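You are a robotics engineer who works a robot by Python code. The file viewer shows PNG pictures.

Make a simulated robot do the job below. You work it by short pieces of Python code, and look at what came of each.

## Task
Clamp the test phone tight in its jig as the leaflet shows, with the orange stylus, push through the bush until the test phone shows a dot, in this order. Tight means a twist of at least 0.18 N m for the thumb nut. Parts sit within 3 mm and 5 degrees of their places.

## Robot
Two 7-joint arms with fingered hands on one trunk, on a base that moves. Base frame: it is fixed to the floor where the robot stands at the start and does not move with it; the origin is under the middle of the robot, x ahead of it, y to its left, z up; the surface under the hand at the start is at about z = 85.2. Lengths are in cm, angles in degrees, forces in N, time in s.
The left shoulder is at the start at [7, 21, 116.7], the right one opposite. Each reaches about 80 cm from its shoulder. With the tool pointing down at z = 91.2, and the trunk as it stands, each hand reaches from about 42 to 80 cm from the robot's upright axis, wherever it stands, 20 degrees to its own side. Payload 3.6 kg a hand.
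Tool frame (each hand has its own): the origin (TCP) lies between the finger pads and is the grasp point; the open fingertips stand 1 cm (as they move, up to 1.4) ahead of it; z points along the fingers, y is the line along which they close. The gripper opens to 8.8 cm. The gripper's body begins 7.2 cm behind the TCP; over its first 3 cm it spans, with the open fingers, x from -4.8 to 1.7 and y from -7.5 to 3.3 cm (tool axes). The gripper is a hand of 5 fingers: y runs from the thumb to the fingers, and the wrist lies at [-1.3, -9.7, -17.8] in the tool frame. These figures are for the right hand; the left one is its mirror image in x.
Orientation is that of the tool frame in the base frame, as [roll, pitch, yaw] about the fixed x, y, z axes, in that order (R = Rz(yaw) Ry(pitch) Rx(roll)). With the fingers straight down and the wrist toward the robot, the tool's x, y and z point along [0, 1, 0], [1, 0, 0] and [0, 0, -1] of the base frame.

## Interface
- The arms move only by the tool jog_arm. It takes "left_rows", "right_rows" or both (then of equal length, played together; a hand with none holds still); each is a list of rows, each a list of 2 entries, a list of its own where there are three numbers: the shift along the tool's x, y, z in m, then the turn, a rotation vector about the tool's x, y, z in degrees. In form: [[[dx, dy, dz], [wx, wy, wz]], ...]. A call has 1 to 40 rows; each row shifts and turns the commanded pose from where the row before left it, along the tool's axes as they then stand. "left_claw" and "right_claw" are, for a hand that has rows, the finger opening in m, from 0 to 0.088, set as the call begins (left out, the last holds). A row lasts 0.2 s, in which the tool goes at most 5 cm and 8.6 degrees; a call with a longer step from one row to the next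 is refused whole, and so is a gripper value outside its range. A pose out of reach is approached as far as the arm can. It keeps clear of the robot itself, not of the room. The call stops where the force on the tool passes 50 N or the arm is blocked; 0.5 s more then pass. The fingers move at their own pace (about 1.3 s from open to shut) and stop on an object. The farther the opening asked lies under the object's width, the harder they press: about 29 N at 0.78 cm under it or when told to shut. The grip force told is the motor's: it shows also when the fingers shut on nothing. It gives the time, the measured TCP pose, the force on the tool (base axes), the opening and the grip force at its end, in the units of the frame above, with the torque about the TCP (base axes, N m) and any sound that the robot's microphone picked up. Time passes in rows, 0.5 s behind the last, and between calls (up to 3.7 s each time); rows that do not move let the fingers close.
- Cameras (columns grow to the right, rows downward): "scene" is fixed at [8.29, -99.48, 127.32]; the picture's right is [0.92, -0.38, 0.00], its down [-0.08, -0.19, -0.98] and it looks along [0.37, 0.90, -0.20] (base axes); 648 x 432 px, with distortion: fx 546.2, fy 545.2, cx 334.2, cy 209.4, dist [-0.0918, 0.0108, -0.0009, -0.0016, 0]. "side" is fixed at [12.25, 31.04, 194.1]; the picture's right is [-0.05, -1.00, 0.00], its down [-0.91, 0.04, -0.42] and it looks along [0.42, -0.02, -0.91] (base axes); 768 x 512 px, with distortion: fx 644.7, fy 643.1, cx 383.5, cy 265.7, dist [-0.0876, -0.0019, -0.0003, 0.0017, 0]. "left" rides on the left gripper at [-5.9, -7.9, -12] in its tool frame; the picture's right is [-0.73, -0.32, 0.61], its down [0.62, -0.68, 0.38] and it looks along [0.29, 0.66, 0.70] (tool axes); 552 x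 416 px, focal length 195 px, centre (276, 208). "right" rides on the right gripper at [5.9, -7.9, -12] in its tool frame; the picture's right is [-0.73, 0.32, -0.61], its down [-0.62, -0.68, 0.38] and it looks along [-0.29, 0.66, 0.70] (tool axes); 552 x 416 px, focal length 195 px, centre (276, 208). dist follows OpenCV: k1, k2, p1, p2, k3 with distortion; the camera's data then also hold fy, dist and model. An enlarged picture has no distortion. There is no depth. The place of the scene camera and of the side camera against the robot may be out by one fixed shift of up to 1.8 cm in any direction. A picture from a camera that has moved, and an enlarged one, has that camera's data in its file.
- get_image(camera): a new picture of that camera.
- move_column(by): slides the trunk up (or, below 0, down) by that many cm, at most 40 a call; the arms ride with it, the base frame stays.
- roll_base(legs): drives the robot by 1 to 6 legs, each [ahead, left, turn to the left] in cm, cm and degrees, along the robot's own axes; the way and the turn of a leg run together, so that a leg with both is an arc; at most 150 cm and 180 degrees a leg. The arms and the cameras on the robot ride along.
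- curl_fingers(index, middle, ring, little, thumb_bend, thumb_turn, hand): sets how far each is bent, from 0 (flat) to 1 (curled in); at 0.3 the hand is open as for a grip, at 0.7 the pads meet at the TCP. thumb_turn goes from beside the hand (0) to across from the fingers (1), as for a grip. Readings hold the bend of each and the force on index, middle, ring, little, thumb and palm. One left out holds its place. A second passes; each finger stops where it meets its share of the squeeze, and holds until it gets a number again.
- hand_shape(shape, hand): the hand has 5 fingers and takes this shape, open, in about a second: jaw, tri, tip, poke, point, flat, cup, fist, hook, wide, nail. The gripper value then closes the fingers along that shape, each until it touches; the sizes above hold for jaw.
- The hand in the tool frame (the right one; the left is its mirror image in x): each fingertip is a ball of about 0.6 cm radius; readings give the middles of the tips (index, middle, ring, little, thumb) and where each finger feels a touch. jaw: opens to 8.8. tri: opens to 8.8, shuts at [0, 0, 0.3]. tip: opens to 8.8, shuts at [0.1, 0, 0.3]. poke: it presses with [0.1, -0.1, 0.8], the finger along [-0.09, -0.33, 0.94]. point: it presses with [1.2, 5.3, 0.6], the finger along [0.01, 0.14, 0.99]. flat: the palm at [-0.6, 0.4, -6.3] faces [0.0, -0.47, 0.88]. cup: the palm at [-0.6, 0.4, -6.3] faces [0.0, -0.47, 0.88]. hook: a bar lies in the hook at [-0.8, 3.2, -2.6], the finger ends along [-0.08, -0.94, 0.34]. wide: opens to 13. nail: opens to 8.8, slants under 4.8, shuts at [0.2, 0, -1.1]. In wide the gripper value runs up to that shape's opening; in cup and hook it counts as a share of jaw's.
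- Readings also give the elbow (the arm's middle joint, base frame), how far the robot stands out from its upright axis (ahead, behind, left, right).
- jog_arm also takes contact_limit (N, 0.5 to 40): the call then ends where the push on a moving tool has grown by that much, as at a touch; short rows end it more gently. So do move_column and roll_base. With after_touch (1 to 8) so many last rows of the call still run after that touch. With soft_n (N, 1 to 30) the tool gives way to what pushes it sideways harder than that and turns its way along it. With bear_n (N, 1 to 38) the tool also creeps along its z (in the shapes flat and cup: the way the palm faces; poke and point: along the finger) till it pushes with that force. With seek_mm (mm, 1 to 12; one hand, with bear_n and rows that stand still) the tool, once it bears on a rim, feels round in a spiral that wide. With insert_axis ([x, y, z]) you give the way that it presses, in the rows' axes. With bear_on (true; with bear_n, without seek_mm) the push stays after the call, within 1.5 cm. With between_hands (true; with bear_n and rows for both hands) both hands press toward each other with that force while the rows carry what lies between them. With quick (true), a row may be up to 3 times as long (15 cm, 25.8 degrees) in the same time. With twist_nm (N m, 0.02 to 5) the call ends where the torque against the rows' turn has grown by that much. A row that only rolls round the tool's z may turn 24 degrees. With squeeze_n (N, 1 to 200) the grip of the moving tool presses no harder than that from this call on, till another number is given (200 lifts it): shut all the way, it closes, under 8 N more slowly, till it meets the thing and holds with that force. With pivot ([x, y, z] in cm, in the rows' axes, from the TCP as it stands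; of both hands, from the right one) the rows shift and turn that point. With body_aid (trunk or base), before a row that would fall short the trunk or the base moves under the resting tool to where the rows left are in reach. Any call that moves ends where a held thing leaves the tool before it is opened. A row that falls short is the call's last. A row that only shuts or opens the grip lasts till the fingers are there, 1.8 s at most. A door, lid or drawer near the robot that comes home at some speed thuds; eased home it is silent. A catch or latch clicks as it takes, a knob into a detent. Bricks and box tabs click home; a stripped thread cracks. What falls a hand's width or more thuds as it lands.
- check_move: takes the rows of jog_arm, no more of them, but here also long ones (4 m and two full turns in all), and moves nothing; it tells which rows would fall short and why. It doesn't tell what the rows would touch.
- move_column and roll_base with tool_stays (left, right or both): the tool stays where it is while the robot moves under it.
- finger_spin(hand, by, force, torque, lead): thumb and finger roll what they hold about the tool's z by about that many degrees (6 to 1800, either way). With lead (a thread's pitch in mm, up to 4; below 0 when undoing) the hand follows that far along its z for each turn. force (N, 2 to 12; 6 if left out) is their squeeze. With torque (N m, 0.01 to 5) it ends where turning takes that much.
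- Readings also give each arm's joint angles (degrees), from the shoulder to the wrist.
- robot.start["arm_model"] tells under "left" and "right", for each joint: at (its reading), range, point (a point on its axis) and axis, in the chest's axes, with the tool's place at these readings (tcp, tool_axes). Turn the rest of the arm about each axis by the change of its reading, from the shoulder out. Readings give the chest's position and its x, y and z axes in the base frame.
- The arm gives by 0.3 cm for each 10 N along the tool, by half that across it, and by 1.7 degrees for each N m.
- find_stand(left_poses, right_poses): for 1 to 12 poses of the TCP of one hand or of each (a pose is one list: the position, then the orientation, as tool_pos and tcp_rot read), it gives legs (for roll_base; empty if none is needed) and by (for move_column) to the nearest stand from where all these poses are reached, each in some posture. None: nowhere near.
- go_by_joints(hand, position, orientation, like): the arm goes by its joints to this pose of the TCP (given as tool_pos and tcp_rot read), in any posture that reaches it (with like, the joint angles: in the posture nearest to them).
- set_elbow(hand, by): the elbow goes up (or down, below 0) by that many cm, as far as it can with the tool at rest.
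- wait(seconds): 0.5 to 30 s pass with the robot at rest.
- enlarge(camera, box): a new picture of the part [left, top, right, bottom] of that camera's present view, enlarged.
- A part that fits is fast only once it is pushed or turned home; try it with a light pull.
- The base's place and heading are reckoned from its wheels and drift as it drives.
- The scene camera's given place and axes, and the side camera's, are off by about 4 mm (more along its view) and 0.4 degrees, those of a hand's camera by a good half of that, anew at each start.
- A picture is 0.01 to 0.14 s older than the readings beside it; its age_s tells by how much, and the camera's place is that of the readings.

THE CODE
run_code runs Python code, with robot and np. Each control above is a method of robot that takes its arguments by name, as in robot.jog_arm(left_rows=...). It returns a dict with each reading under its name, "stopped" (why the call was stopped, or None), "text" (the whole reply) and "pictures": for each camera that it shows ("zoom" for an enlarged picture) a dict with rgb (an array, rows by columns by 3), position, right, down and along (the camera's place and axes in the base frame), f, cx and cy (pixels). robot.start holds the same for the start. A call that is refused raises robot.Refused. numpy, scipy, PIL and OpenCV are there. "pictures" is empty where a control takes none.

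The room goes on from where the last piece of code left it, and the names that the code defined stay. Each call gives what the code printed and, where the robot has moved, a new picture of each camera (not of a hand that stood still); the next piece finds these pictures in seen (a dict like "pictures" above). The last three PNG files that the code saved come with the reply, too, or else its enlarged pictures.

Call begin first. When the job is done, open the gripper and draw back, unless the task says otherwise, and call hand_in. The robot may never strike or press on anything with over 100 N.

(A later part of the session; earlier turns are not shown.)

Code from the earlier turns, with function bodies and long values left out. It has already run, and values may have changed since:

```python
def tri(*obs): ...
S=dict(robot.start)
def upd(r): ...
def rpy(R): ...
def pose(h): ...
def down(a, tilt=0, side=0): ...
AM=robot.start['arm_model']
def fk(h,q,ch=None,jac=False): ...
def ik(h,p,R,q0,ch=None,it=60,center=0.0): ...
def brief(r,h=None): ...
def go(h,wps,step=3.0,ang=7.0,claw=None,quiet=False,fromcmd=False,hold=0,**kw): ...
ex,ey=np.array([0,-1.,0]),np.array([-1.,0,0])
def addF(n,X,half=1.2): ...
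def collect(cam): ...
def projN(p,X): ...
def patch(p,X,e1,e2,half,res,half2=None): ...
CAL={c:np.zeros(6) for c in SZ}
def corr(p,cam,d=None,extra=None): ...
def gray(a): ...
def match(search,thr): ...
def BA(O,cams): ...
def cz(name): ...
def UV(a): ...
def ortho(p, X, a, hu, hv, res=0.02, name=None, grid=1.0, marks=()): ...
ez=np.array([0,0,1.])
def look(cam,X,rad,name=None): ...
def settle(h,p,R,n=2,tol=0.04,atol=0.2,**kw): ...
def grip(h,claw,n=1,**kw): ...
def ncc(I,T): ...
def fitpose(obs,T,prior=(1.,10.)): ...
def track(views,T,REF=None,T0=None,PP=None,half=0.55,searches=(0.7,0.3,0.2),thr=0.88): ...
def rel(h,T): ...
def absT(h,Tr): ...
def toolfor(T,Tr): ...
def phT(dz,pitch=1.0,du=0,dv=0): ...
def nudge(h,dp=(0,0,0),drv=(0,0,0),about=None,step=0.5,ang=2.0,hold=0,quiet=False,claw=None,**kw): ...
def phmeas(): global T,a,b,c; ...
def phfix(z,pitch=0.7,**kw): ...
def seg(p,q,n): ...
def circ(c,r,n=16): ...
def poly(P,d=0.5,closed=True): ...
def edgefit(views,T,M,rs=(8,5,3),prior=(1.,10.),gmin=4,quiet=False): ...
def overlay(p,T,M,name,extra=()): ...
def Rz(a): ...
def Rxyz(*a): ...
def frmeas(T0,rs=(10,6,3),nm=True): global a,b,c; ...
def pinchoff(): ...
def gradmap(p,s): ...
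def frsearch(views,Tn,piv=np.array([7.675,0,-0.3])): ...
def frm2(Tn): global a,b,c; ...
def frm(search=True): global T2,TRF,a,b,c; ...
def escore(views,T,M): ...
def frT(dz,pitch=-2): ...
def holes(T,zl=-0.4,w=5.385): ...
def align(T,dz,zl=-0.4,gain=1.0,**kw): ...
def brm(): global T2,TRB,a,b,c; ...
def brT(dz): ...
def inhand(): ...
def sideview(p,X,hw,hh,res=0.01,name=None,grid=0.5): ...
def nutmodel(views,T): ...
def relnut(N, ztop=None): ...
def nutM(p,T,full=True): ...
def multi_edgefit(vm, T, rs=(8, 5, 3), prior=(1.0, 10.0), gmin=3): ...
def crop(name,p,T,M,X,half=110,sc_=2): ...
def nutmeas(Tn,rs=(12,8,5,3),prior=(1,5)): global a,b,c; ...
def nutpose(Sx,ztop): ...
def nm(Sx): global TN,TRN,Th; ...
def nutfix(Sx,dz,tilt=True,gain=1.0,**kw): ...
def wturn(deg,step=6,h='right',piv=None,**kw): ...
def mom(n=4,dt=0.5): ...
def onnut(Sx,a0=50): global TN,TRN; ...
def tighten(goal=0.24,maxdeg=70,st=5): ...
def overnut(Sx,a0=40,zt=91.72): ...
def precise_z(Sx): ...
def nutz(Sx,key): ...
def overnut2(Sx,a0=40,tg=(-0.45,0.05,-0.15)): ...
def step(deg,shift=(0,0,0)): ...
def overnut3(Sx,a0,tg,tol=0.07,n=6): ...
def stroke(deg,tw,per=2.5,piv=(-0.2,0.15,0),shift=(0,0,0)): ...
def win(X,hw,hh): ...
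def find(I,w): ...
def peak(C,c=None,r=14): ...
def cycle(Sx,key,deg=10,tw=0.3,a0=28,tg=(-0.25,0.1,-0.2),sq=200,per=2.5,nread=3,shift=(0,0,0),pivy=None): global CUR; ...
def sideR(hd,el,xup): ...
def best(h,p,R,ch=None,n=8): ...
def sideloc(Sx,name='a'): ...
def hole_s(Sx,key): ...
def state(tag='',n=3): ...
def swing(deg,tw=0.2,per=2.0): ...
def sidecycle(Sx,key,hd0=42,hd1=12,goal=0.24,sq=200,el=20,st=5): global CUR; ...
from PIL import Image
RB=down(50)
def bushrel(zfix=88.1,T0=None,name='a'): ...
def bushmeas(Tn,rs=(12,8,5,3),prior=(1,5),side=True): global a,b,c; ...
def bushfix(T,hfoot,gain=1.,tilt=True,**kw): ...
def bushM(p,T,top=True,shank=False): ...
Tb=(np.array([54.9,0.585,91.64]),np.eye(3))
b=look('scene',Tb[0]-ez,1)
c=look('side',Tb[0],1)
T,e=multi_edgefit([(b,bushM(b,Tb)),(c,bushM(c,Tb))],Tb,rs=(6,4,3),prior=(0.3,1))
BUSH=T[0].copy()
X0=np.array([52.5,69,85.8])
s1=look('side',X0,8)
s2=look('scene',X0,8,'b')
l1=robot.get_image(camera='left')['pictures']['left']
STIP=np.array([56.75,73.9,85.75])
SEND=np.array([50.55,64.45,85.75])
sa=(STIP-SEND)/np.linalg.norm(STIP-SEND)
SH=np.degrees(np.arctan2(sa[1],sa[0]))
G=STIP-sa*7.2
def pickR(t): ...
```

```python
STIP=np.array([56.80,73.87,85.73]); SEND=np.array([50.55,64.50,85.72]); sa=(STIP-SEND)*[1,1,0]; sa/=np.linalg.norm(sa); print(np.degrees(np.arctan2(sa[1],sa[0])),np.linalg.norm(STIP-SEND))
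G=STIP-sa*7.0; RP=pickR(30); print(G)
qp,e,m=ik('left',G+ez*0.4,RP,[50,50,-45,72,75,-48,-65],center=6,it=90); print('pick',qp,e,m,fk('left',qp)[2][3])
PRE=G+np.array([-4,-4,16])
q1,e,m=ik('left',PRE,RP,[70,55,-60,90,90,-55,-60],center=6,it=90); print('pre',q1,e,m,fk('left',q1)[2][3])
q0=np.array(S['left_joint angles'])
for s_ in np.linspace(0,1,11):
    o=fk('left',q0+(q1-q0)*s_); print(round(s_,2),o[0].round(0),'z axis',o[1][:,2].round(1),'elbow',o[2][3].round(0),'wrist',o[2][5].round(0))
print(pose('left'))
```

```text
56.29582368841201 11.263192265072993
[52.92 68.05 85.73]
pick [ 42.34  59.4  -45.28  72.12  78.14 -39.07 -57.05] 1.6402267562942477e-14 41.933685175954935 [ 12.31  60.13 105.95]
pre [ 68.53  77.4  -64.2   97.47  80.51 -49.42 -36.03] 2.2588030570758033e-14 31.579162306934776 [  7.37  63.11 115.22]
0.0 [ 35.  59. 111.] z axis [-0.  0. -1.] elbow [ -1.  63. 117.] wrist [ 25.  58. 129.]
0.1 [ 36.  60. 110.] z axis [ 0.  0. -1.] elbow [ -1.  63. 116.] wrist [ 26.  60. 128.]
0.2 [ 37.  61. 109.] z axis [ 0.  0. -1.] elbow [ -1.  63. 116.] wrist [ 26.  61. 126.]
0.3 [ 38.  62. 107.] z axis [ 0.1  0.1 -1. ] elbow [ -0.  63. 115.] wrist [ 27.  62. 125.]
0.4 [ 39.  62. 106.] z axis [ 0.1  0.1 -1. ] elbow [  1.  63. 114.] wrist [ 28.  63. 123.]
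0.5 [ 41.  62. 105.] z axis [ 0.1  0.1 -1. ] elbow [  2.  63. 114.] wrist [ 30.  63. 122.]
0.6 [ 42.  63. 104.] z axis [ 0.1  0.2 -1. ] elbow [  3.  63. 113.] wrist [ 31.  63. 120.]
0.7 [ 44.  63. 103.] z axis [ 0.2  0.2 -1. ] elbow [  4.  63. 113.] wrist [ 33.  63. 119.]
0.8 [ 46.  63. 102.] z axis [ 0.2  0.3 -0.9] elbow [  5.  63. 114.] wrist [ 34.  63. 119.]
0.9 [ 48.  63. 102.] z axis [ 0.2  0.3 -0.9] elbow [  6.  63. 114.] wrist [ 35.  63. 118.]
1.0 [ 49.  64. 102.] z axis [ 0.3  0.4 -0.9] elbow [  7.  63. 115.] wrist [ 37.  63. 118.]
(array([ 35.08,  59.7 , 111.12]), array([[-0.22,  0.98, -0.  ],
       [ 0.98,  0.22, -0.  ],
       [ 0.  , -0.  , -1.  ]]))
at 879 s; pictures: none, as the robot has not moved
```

```python
r=upd(robot.hand_shape(shape='tip',hand='left')); brief(r,'left')
r=upd(robot.go_by_joints(hand='left',position=PRE.tolist(),orientation=[float(v) for v in rpy(RP)],like=[float(v) for v in q1])); brief(r,'left'); print(S['left_joint angles'])
r=grip('left',2.6,n=6)
r=go('left',(G+ez*6,RP),step=1.5,contact_limit=4)
print(S['left_fingertips'],S['left_joint angles'])
a=look('left',G,7,'a'); b=look('scene',G+ez*3,5,'b'); c=look('side',G,8,'c')
```

```text
left p [35.06, 59.7, 111.15] rot [-179.9, 0.0, 102.7] F [-0.2, 0.2, -0.4] M [0.0, 0.0, -0.01] open 8.76 grip 0.0 ff [0.0, 0.1, 0.0, 0.0, 0.0, 0.0]
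left p [48.71, 64.04, 101.74] rot [-180.0, -30.1, 56.3] F [-0.2, 0.1, 0.1] M [0.0, -0.02, 0.02] open 8.77 grip 0.0 ff [0.0, 0.1, 0.1, 0.1, 0.1, 0.1]
[65.5, 77.8, -61.1, 98.7, 79.5, -49.6, -35.2]
left p [48.7, 64.04, 101.74] rot [179.9, -30.0, 56.4] F [0.5, -0.5, 0.0] M [0.01, -0.02, 0.02] open 2.48 grip 0.1 ff [0.1, 0.1, 0.0, 0.1, 0.1, 0.1]
  > left joints allow a turn about the tool's z of: [90.0, -80.0]
[[0.01, 1.91, 0.24], [0.72, -0.26, -3.92], [2.1, -0.6, -4.6], [3.12, -0.7, -5.17], [-0.01, -1.97, 0.26]]
left p [53.32, 68.13, 91.74] rot [180.0, -30.0, 56.3] F [0.3, -0.4, 1.0] M [0.03, -0.01, 0.03] open 2.48 grip 0.1 ff [0.1, 0.0, 0.0, 0.0, 0.0, 0.0]
  > left joints allow a turn about the tool's z of: [70.0, -10.0]
[[0.01, 1.91, 0.24], [0.72, -0.26, -3.92], [2.1, -0.6, -4.6], [3.12, -0.7, -5.17], [-0.01, -1.97, 0.26]] [60.1, 66.7, -65.7, 77.3, 84.6, -38.0, -50.6]
at 891 s; pictures: scene, left, side, a.png, b.png, c.png
```

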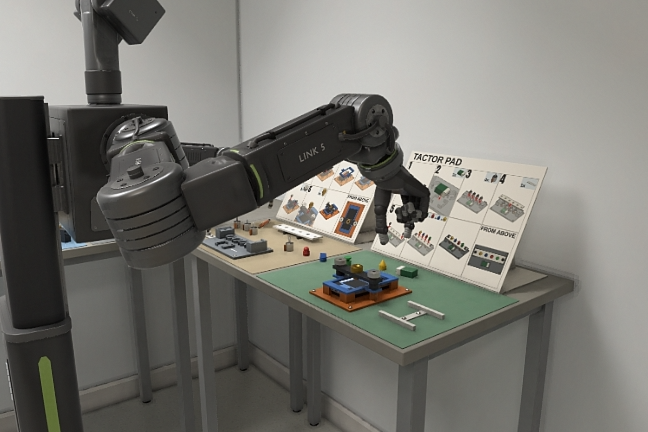

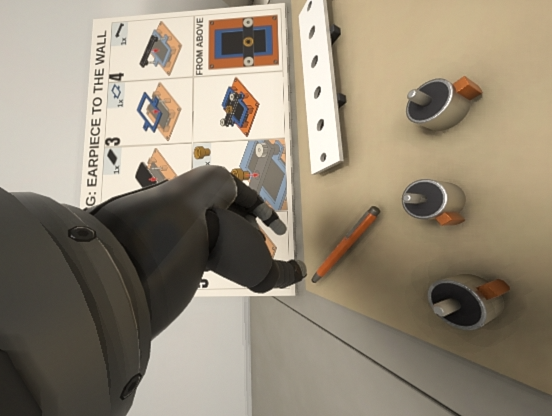

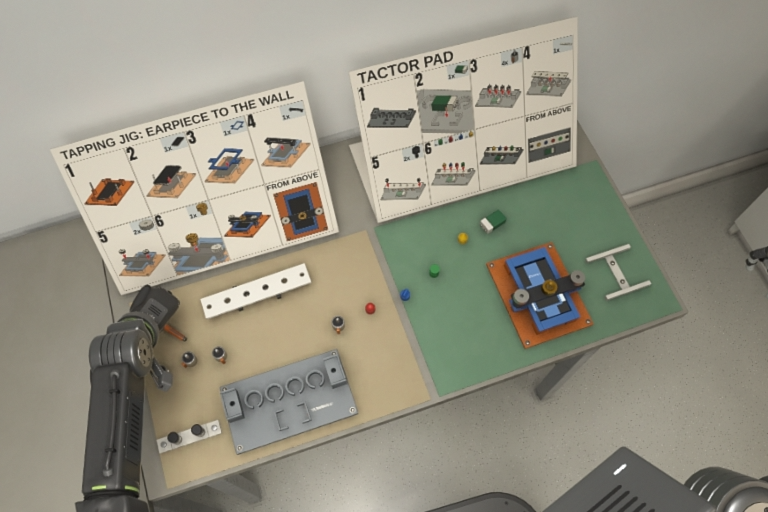

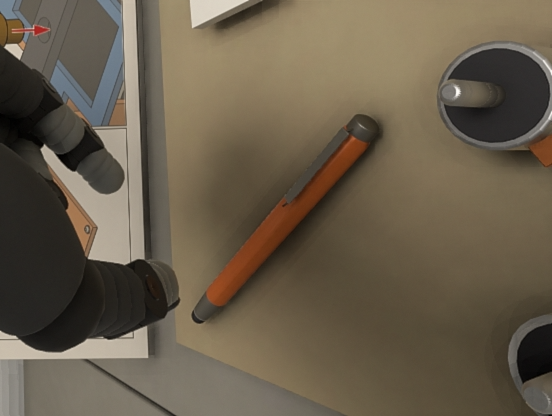

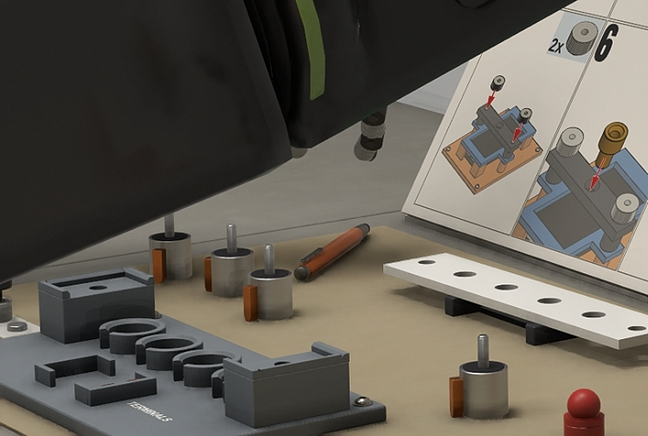

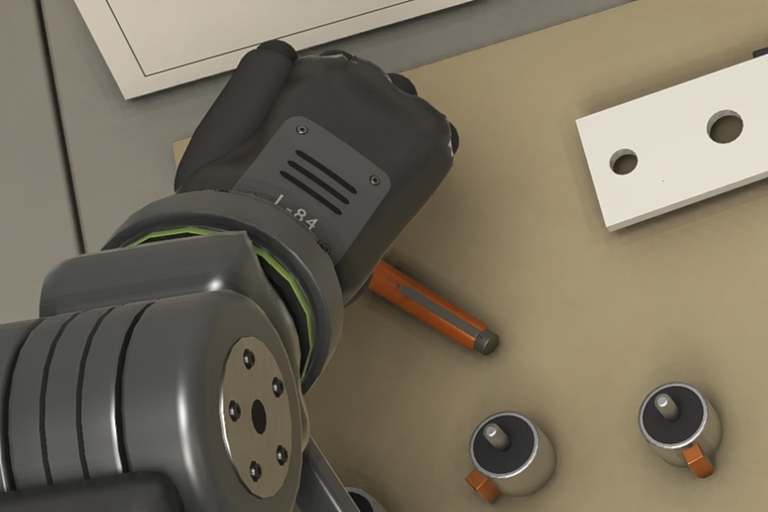

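```python
def frame_z(ax):
    ax=np.array(ax,float)/np.linalg.norm(ax); t_=ex if abs(ax[0])<0.8 else ey; x=t_-ax*(t_@ax); x/=np.linalg.norm(x); return np.c_[x,np.cross(ax,x),ax]
SLEN=11.26
def styM(p,T,z0=1.9,z1=10.4,tip=True,skip=()):
    vd=T[1].T@(T[0]+T[1][:,2]*4-p['position']); vh=vd*[1,1,0]; vh/=np.linalg.norm(vh); s_=np.array([-vh[1],vh[0],0]); M=[]
    for k in(-1,1):
        M+=seg(k*s_*0.45+ez*z0,k*s_*0.45+ez*z1,int((z1-z0)*3))
        if tip: M+=seg(k*s_*0.31+ez*0.7,k*s_*0.39+ez*1.55,4)
    if tip:
        v=vd/np.linalg.norm(vd); u_=np.cross(s_,v); u_*=-np.sign(u_[2])
        for t_ in np.radians(np.arange(-70,71,14)): M.append((ez*0.3+0.3*(u_*np.cos(t_)+s_*np.sin(t_)),-u_*np.sin(t_)+s_*np.cos(t_)))
    return [m for m in M if not any(lo<m[0][2]<hi for lo,hi in skip)]
Ts=(STIP,frame_z(-sa))
overlay(s1,Ts,styM(s1,Ts),'b')
pl,Rl=pose('left'); tips=np.array(S['left_fingertips'])[[0,4]]@Rl.T+pl
overlay(a,Ts,styM(a,Ts),'a',extra=list(tips))
overlay(b,Ts,styM(b,Ts),'c',extra=list(tips))
print(tips,CAL.keys())
```

```text
[[54.98 67.18 91.54]
 [51.75 69.32 91.51]] dict_keys(['side', 'scene', 'left', 'right'])
at 891 s; pictures: b.png, a.png, c.png
```

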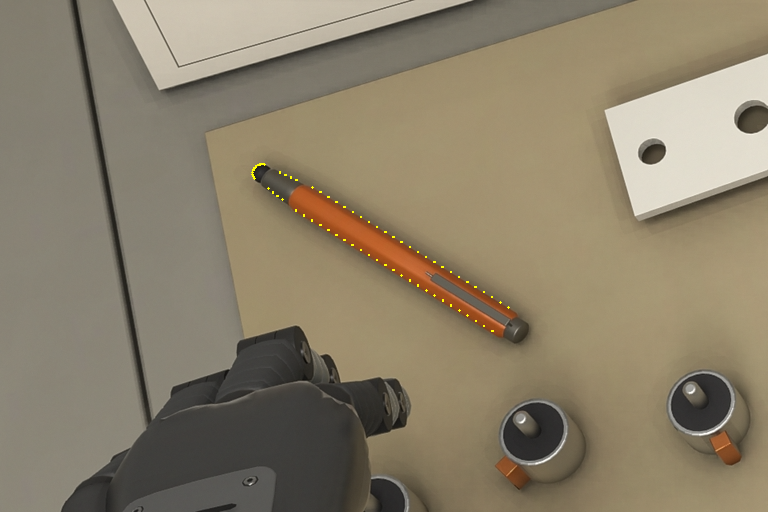

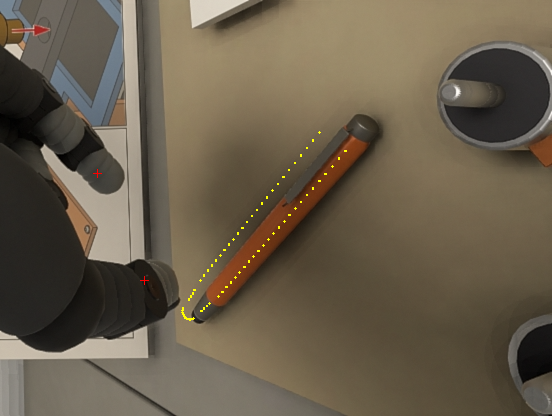

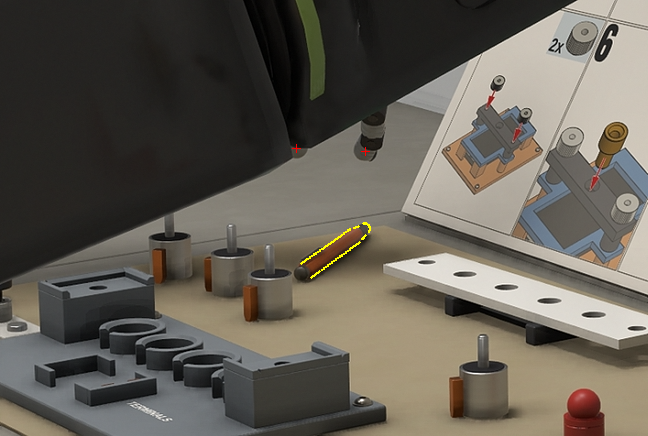

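```python
r=go('left',(G+ez*2.2,RP),step=0.6,contact_limit=3)
def tipsW(h='left'):
    pl,Rl=pose(h); return np.array(S[h+'_fingertips'])[[0,4]]@Rl.T+pl
def ballM(p,X,r_=0.6,n=24):
    v=X-p['position']; v/=np.linalg.norm(v); s_=np.cross(v,ez); s_/=np.linalg.norm(s_); u_=np.cross(v,s_)
    return [(X+r_*(s_*np.cos(t)+u_*np.sin(t)),-s_*np.sin(t)+u_*np.cos(t)) for t in np.arange(n)*2*np.pi/n]
I3=(np.zeros(3),np.eye(3))
def W(T,M): return [(T[0]+T[1]@m[0],T[1]@m[1]) for m in M]
def showtips(T=None):
    global a,b
    tp=tipsW(); a=look('left',tp.mean(0),5); b=look('scene',tp.mean(0),1)
    ims=[]
    for p_,hf,sc_ in((a,200,1),(b,100,4)):
        M=ballM(p_,tp[0])+ballM(p_,tp[1])+(W(T,styM(p_,T)) if T is not None else [])
        im=crop('',p_,I3,M,tp.mean(0),hf,sc_); ims.append(np.array(im.resize((720,720),Image.BICUBIC)))
    Image.fromarray(np.hstack(ims)).save('a.png'); print('tips',tp.ravel(),'mid',tp.mean(0))
showtips(Ts)
```

```text
left p [52.74, 67.86, 87.79] rot [179.9, -29.9, 56.4] F [0.1, 0.4, 0.5] M [-0.01, 0.02, -0.04] open 2.48 grip 0.0 ff [0.1, 0.0, 0.0, 0.0, 0.0, 0.1]
  > left joints allow a turn about the tool's z of: [80.0, -10.0]
tips [54.4  66.91 87.59 51.17 69.05 87.56] mid [52.78 67.98 87.57]
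at 893 s; pictures: scene, left, side, a.png
```

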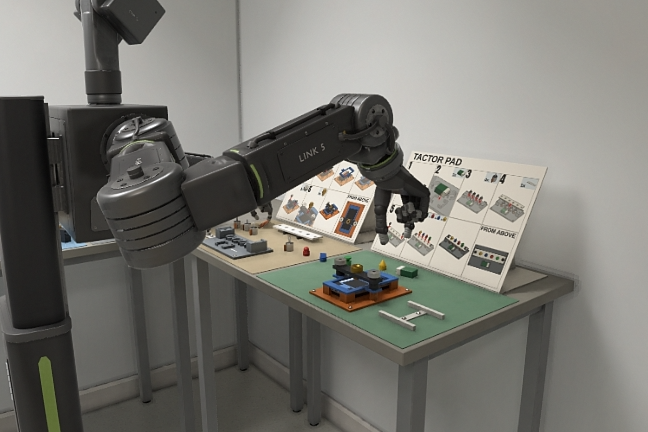

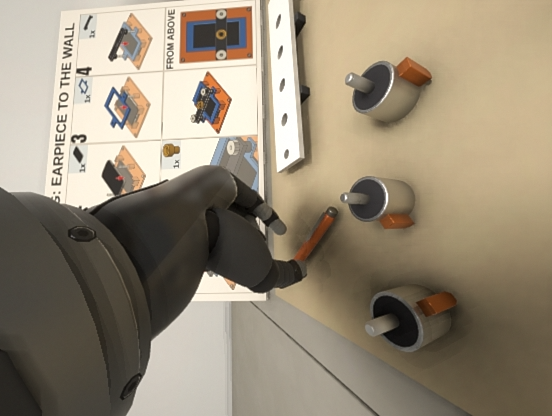

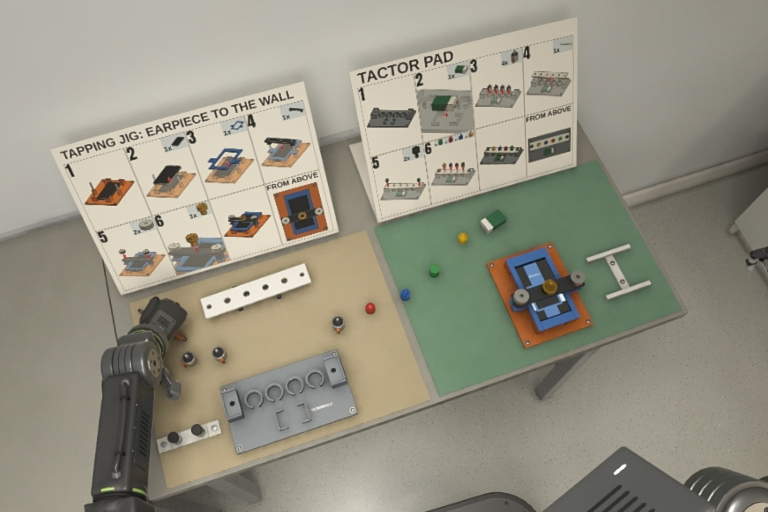

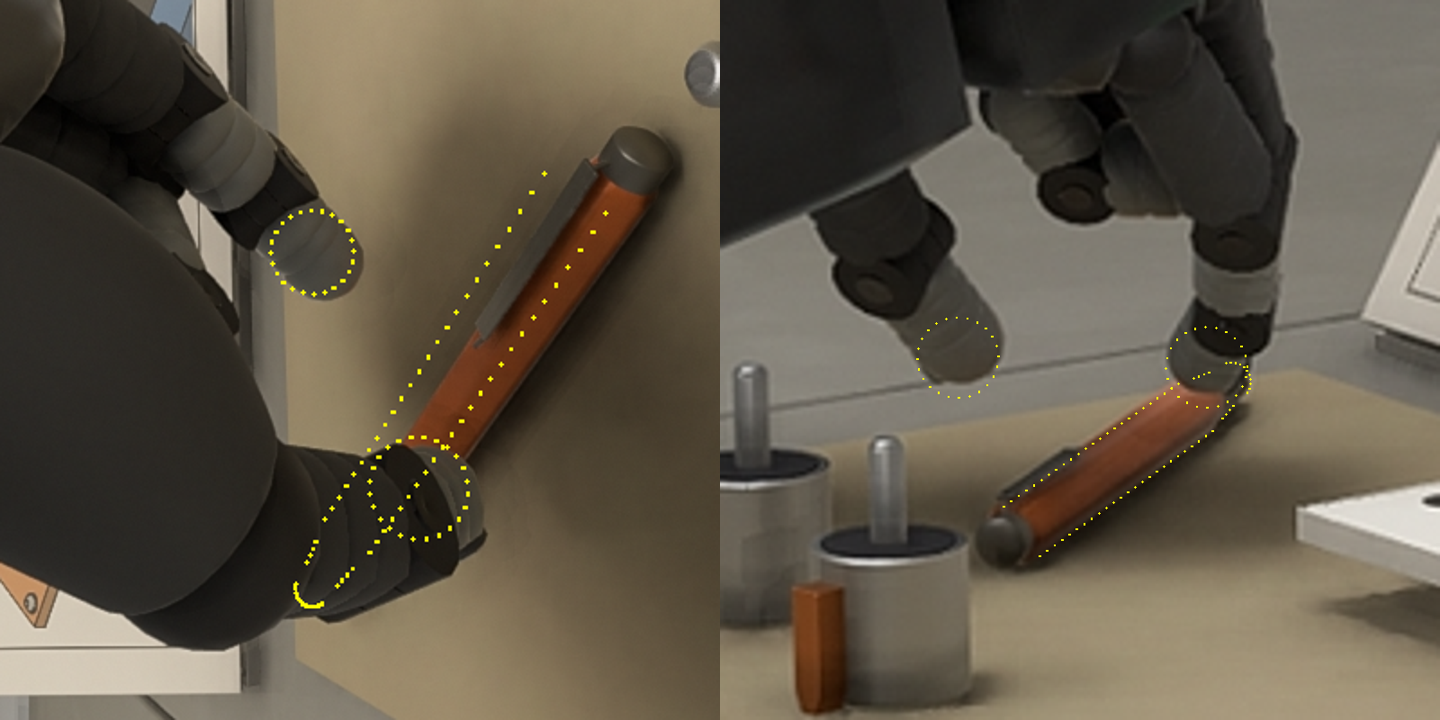

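```python
r=grip('left',1.9,n=4)
r=go('left',(G+ez*0.9,RP),step=0.4,contact_limit=2)
p0,R0=pose('left')
r=upd(robot.jog_arm(left_rows=[[list(map(float,R0.T@(-ez*0.001))),[0,0,0]]]*14,contact_limit=2.0)); brief(r,'left'); print(S['left_touch'])
showtips(Ts)
```

```text
left p [52.73, 67.85, 87.8] rot [179.9, -29.9, 56.4] F [-0.9, -0.2, 0.7] M [-0.01, 0.0, 0.02] open 1.5 grip 0.0 ff [0.1, 0.0, 0.0, 0.1, 0.1, 0.0]
  > left joints allow a turn about the tool's z of: [80.0, -10.0]
[[0.01, 1.58, 0.36], [0.72, -0.26, -3.92], [2.08, -0.56, -4.7], [2.94, -0.79, -5.2], [-0.06, -1.65, 0.31]]
left p [52.88, 68.11, 86.79] rot [179.8, -29.9, 56.4] F [0.2, -0.5, 0.6] M [0.01, -0.02, 0.02] open 1.5 grip 0.1 ff [0.0, 0.0, 0.1, 0.0, 0.0, 0.1]
  > left joints allow a turn about the tool's z of: [80.0, -10.0]
STOPPED: stopped in row 8 (left hand): the force on the tool changed by as much as was asked; the commanded pose now lies on the row's line, as far along as the tool got
left p [52.77, 68.18, 86.14] rot [-180.0, -30.0, 56.2] F [-0.7, -0.4, -0.6] M [-0.02, 0.01, 0.03] open 2.19 grip 0.1 ff [0.1, 0.1, 0.0, 0.1, 0.0, 0.0]
  > left joints allow a turn about the tool's z of: [80.0, -10.0]
  > stopped in row 8 (left hand): the force on the tool changed by as much as was asked; the commanded pose now lies on the row's line, as far along as the tool got
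Traceback (most recent call last):
  File "code141", line 4, in <module>
    r=upd(robot.jog_arm(left_rows=[[list(map(float,R0.T@(-ez*0.001))),[0,0,0]]]*14,contact_limit=2.0)); brief(r,'left'); print(S['left_touch'])
                                                                                                                               ~^^^^^^^^^^^^^^
KeyError: 'left_touch'
at 898 s; pictures: scene, left, side
```

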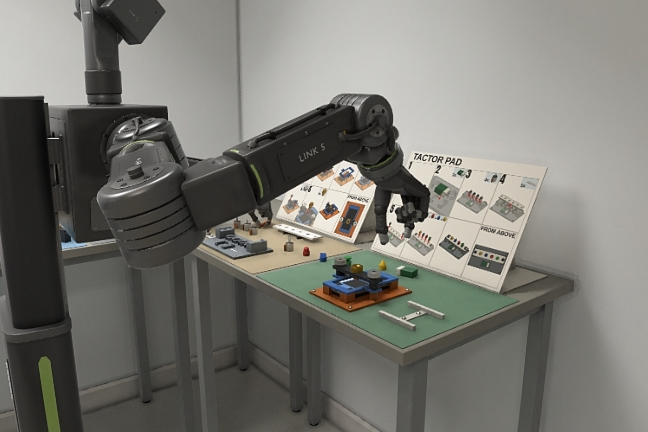

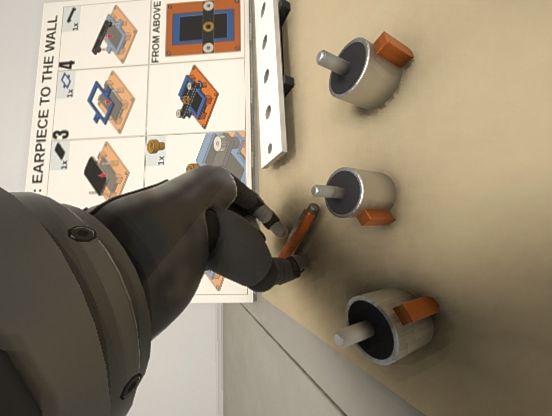

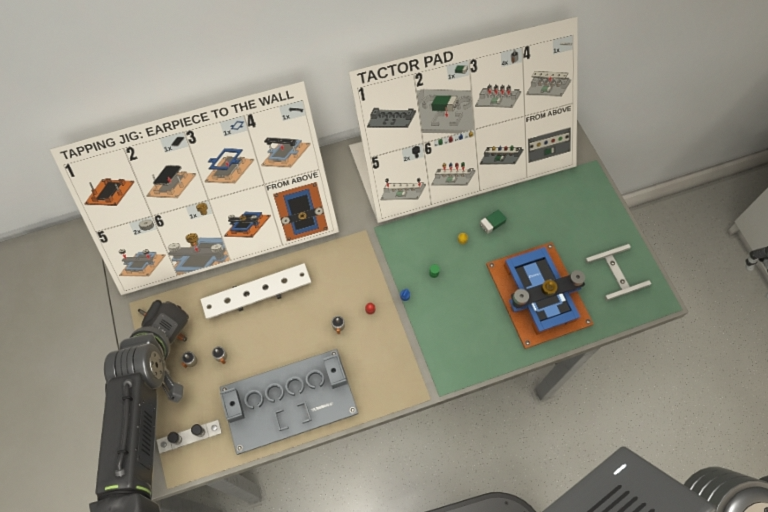

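```python
print(S['left_fingertips'],S['left_bend']); showtips(Ts)
```

```text
[[-0.07, 1.45, 0.32], [0.72, -0.26, -3.92], [2.08, -0.56, -4.7], [2.94, -0.79, -5.2], [-0.02, -1.61, 0.16]] [0.61, 0.93, 0.95, 0.97, 0.6, 1.0]
tips [54.03 67.46 85.83 51.47 69.13 85.99] mid [52.75 68.29 85.91]
at 898 s; pictures: a.png
```

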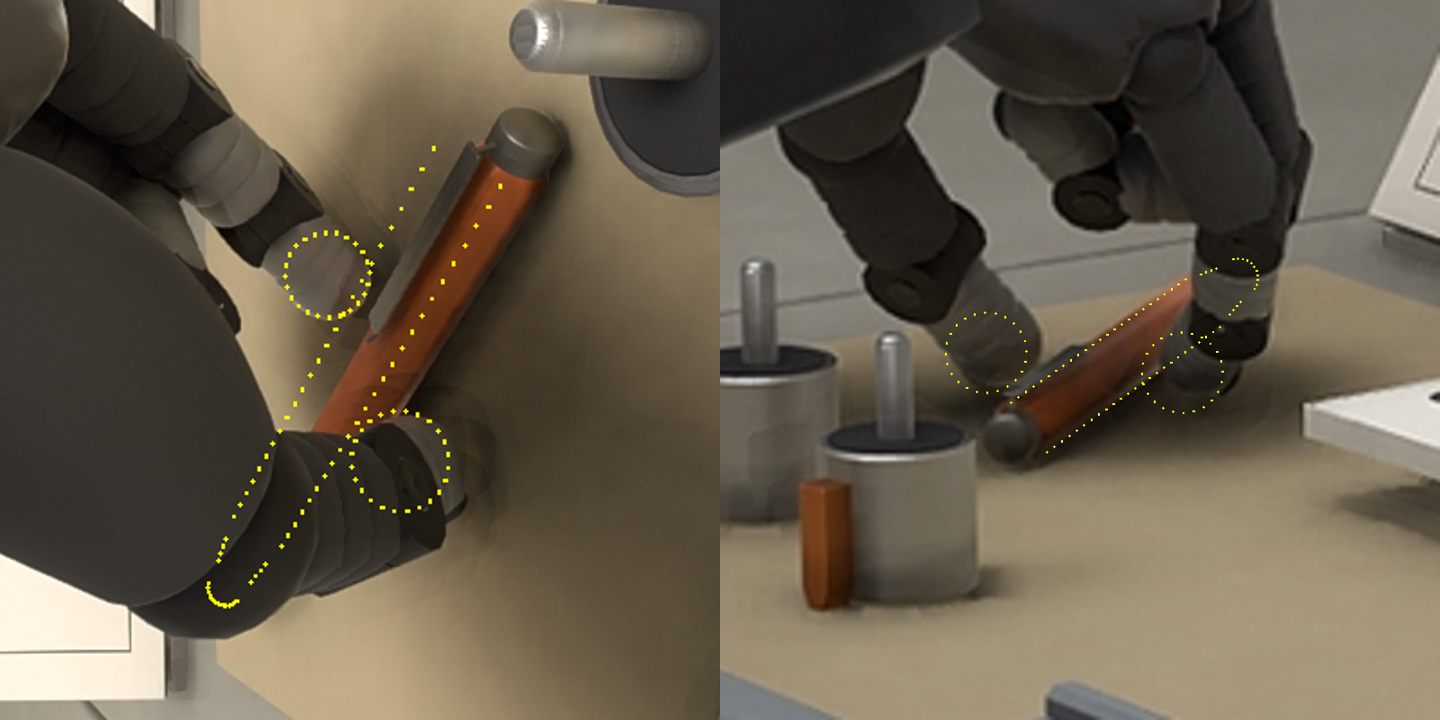

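```python
p0,R0=pose('left'); dn=list(map(float,R0.T@(-ez)))
try:
    r=upd(robot.jog_arm(left_rows=[[[0,0,0],[0,0,0]]]*8,bear_n=3,insert_axis=dn)); brief(r,'left'); print(r['text'][-600:])
except robot.Refused as e_: print('refused',e_)
showtips(Ts)
```

```text
left p [52.88, 68.15, 86.18] rot [179.9, -30.1, 56.4] F [-1.0, -0.5, 4.0] M [0.02, -0.01, -0.03] open 1.62 grip 0.6 ff [3.0, 0.0, 0.1, 0.0, 0.8, 0.0]
  > left joints allow a turn about the tool's z of: [80.0, -10.0]
1.0]
right_finger forces: [0.0, 0.0, 0.1, 0.0, 0.0, 0.0]
right_fingertips: [[0.01, 2.61, 0.44], [-0.72, -0.35, -4.05], [-2.11, -0.62, -4.71], [-3.0, -0.72, -5.2], [-0.02, -2.68, 0.16]]
right_joint angles: [110.2, 113.3, -91.5, 118.9, 92.4, -71.7, -1.1]
right_elbow: [12.76, -38.96, 114.26]
left joints allow a turn about the tool's z of: [80.0, -10.0]
trunk travel left (down, up): [-71.2, 22.8]
robot x, y, heading: [3.23, 10.69, 13.0]
stands out: [64.3, 26.7, 54.2, 57.0]
chest position: [3.2, 10.66, 117.66]
chest axes: [[0.9752, 0.2213, -0.0009], [-0.2213, 0.9752, 0.0005], [0.001, -0.0003, 1.0]]
tips [53.84 67.71 85.9  51.81 69.11 86.09] mid [52.82 68.41 86.  ]
at 900 s; pictures: scene, left, side, a.png
```

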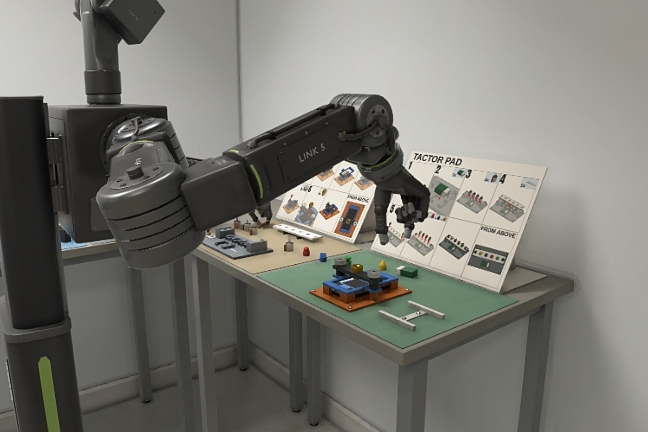

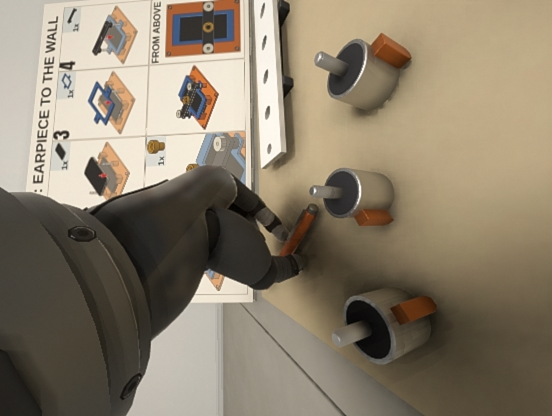

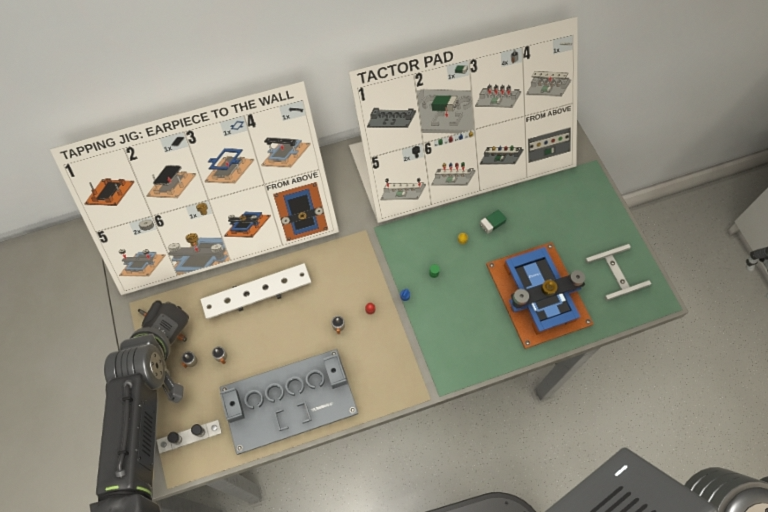

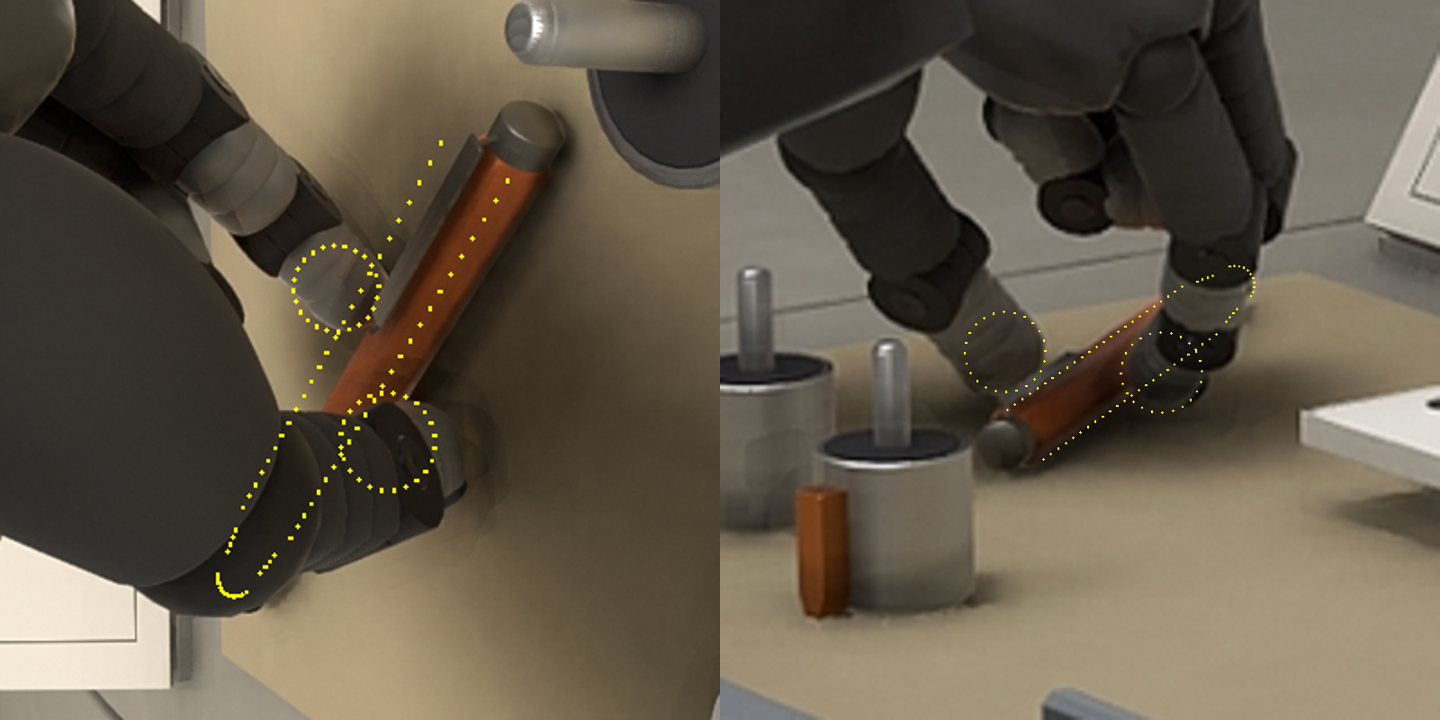

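```python
r=upd(robot.jog_arm(left_rows=[[[0,0,0],[0,0,0]]]*9,left_claw=0.0,squeeze_n=6,bear_n=2,insert_axis=dn)); brief(r,'left'); print(S['left_fingertips'],S.get('left_touch'))
showtips(Ts); Image.open('a.png').save('b.png')
r=nudge('left',(0,0,1.0),step=0.25); print(S['left_fingertips'],S.get('left_touch'))
showtips((Ts[0]+ez*1.0,Ts[1]))
```

```text
left p [52.88, 68.15, 86.19] rot [-179.9, -30.1, 56.2] F [-0.7, 1.0, 1.9] M [-0.03, 0.0, 0.02] open 1.12 grip 3.1 ff [2.3, 0.0, 0.0, 0.1, 1.2, 0.0]
  > left joints allow a turn about the tool's z of: [80.0, -10.0]
[[-0.09, 0.81, 0.14], [0.75, -0.28, -4.47], [2.11, -0.35, -5.14], [3.11, -0.65, -5.6], [0.04, -0.89, 0.29]] [[-0.3, 0.67, 0.61], None, None, None, [-0.06, -0.55, 0.34]]
tips [53.55 67.69 86.02 52.24 68.79 85.96] mid [52.89 68.24 85.99]
STOPPED: stopped in row 4 (left hand): the held thing left the tool; the commanded pose is now the measured one
left p [52.71, 68.19, 86.86] rot [179.9, -30.0, 56.4] F [0.9, 0.0, 0.8] M [-0.01, -0.04, 0.0] open 0.0 grip 3.7 ff [0.9, 0.0, 0.1, 0.1, 0.6, 0.0]
  > left joints allow a turn about the tool's z of: [80.0, -10.0]
  > stopped in row 4 (left hand): the held thing left the tool; the commanded pose is now the measured one
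[[-0.1, 0.66, 0.39], [0.77, -0.32, -3.92], [2.07, -0.56, -4.76], [3.14, -0.67, -5.2], [-0.01, -0.49, 0.21]] [[-0.16, 0.25, 0.64], None, None, None, [-0.19, -0.09, 0.65]]
tips [53.32 67.91 86.47 52.36 68.54 86.67] mid [52.84 68.23 86.57]
at 903 s; pictures: scene, left, side, b.png, a.png
```

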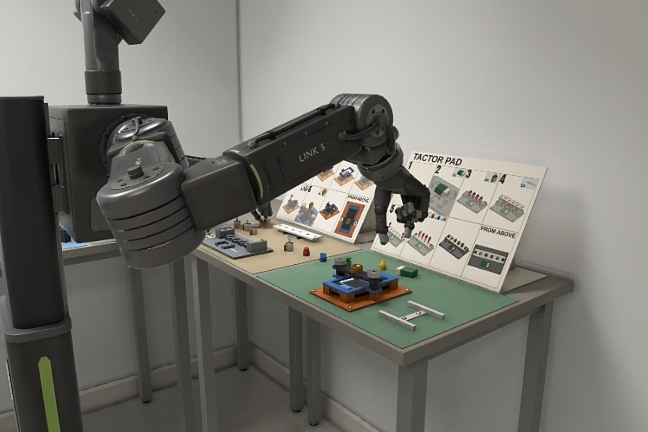

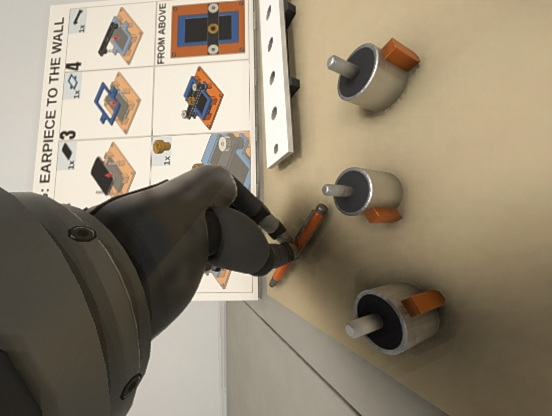

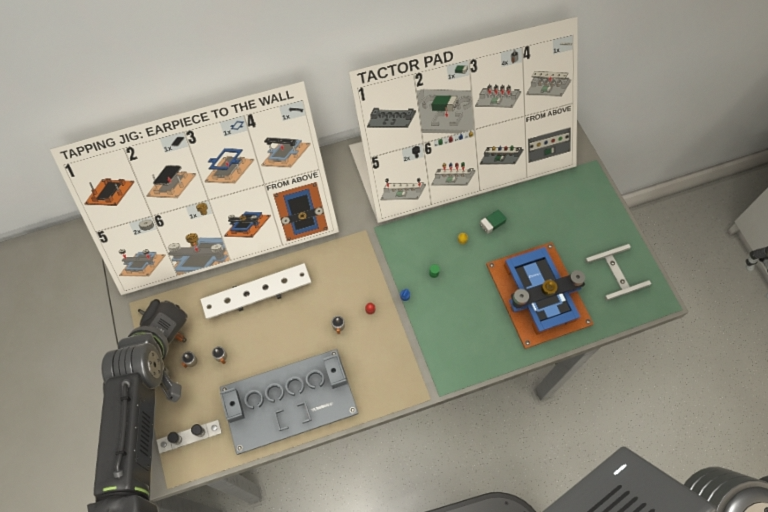

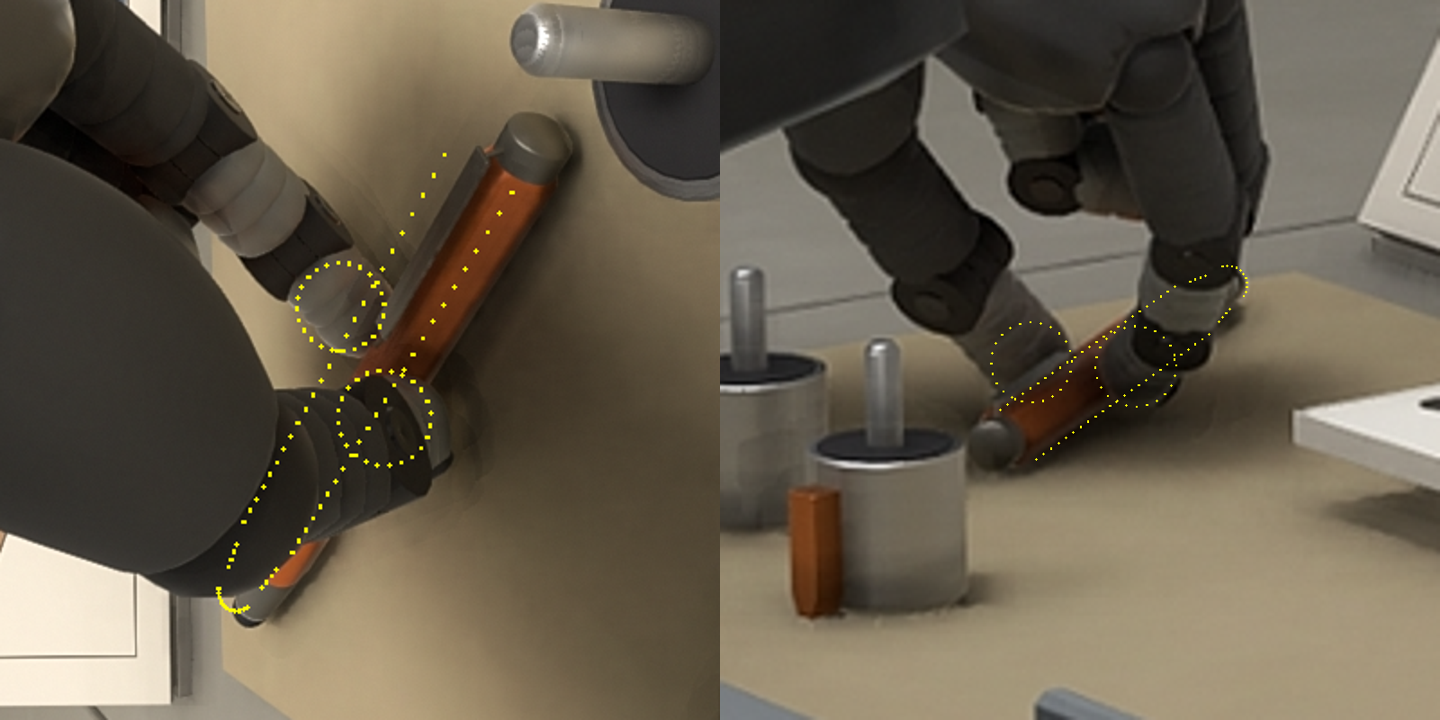

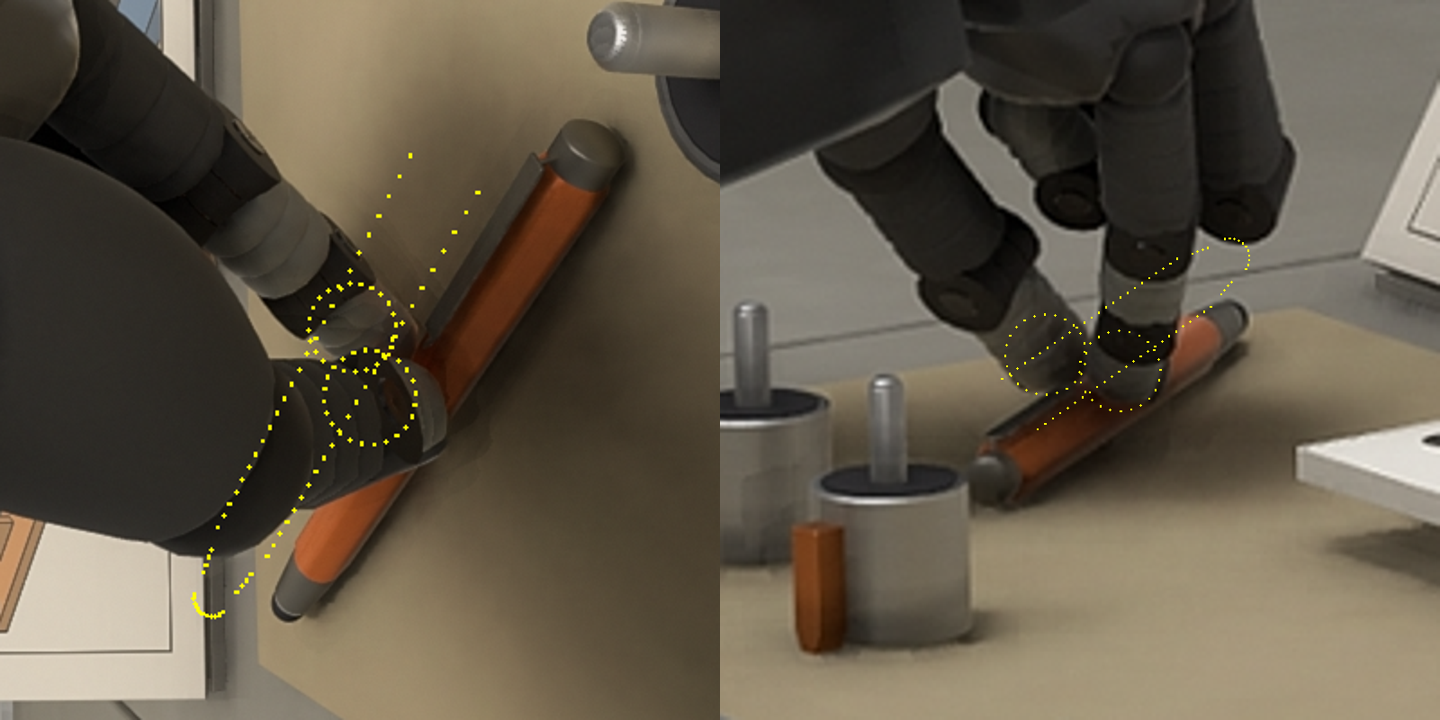

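```python
r=grip('left',2.0,n=4)
r=nudge('left',(0,0,7),step=1)
r=upd(robot.hand_shape(shape='nail',hand='left')); brief(r,'left')
r=grip('left',2.0,n=8,squeeze_n=200)
s1=look('side',X0,8,'c'); s2=look('scene',X0,8)
print(S['left_fingertips'],S['left_bend'])
a=look('left',tipsW().mean(0),6,'a')
for t in [0,10,15]:
    for d_ in [8.3]:
        q,e,m=ik('left',STIP-sa*d_-ez*0.8,pickR(t),[50,50,-45,72,75,-48,-65],center=6,it=90); print('pick',t,q.round(0),round(e,2),round(m),fk('left',q)[2][3].round(0))
    for hd in [-110,-100,-90,-80]:
        q,e,m=ik('left',BUSH+ez*4.4,sideR(hd,t,0),[50,9,-70,85,80,-30,40],center=6,it=90); print('  ins',hd,q.round(0),round(e,2),round(m),fk('left',q)[2][3].round(0),fk('left',q)[2][5].round(0))
```

```text
left p [52.7, 68.19, 86.83] rot [-179.9, -30.0, 56.3] F [0.4, 0.2, 0.1] M [0.04, -0.01, 0.01] open 1.69 grip 0.0 ff [0.0, 0.0, 0.0, 0.1, 0.1, 0.0]
  > left joints allow a turn about the tool's z of: [80.0, -10.0]
[[0.01, 1.54, 0.39], [0.77, -0.32, -3.92], [2.08, -0.59, -4.59], [2.95, -0.66, -5.21], [0.03, -1.64, 0.34]]
left p [52.66, 68.39, 93.81] rot [-179.9, -30.0, 56.3] F [0.2, 0.0, -0.7] M [0.02, 0.04, 0.0] open 1.69 grip 0.1 ff [0.1, 0.1, 0.0, 0.1, 0.0, 0.0]
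  > left joints allow a turn about the tool's z of: [80.0, -100.0]
left p [52.69, 68.37, 93.81] rot [-179.9, -30.0, 56.3] F [-0.4, 0.3, 0.7] M [-0.05, 0.01, -0.01] open 8.31 grip 0.2 ff [0.0, 0.1, 0.0, 0.0, 0.0, 0.0]
left p [52.69, 68.37, 93.81] rot [-179.9, -30.0, 56.3] F [-1.0, 0.1, 0.0] M [0.01, -0.01, -0.01] open 2.06 grip 0.0 ff [0.0, 0.1, 0.1, 0.0, 0.0, 0.0]
  > left joints allow a turn about the tool's z of: [80.0, -100.0]
[[-0.24, 1.63, -1.1], [0.77, -0.32, -3.92], [2.08, -0.59, -4.59], [2.95, -0.66, -5.21], [-0.15, -1.65, -1.18]]
[[-0.24, 1.63, -1.1], [0.77, -0.32, -3.92], [2.08, -0.59, -4.59], [2.95, -0.66, -5.21], [-0.15, -1.65, -1.18]] [0.71, 0.93, 0.95, 0.96, 0.5, 1.0]
pick 0 [ 64.  48. -63.  36. 110. -65. -72.] 0.0 16 [ 21.  58. 108.]
  ins -110 [ 44.   2. -56.  67. 122. -37.   5.] 0.0 25 [27. 36. 96.] [52. 21. 95.]
  ins -100 [ 40.   6. -58.  78. 112. -22.  16.] 0.0 29 [25. 38. 94.] [48. 20. 95.]
  ins -90 [ 39.   8. -63.  85.  73.  -8.  55.] 0.0 31 [24. 39. 94.] [45. 18. 95.]
  ins -80 [ 24.   1. -50.  91.  31. -16.  79.] 0.0 24 [20. 34. 90.] [42. 16. 95.]
pick 10 [ 54.  55. -54.  55.  98. -55. -65.] 0.0 26 [ 16.  59. 107.]
  ins -110 [ 49.   6. -63.  72. 113. -33.  15.] 0.0 29 [29. 38. 98.] [52. 21. 98.]
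  ins -100 [ 48.   9. -67.  82.  93. -19.  38.] 0.0 32 [28. 40. 97.] [48. 20. 98.]
  ins -90 [ 40.   9. -62.  89.  48. -20.  76.] 0.0 32 [25. 39. 94.] [45. 18. 98.]
  ins -80 [ 30.   4. -54.  95.  19. -27.  92.] 0.0 27 [22. 36. 91.] [42. 16. 98.]
pick 15 [ 50.  57. -50.  62.  93. -51. -62.] 0.0 30 [ 15.  60. 106.]
  ins -110 [ 53.   7. -66.  74. 108. -32.  20.] 0.0 30 [29. 39. 99.] [ 52.  20. 100.]
  ins -100 [ 51.  10. -69.  84.  82. -21.  49.] 0.0 33 [28. 41. 98.] [ 48.  20. 100.]
  ins -90 [ 43.   9. -63.  91.  42. -24.  81.] 0.0 32 [26. 40. 95.] [ 45.  18. 100.]
  ins -80 [ 34.   5. -57.  96.  17. -32.  95.] 0.0 28 [23. 37. 92.] [ 42.  16. 100.]
at 911 s; pictures: scene, left, side, c.png, a.png
```

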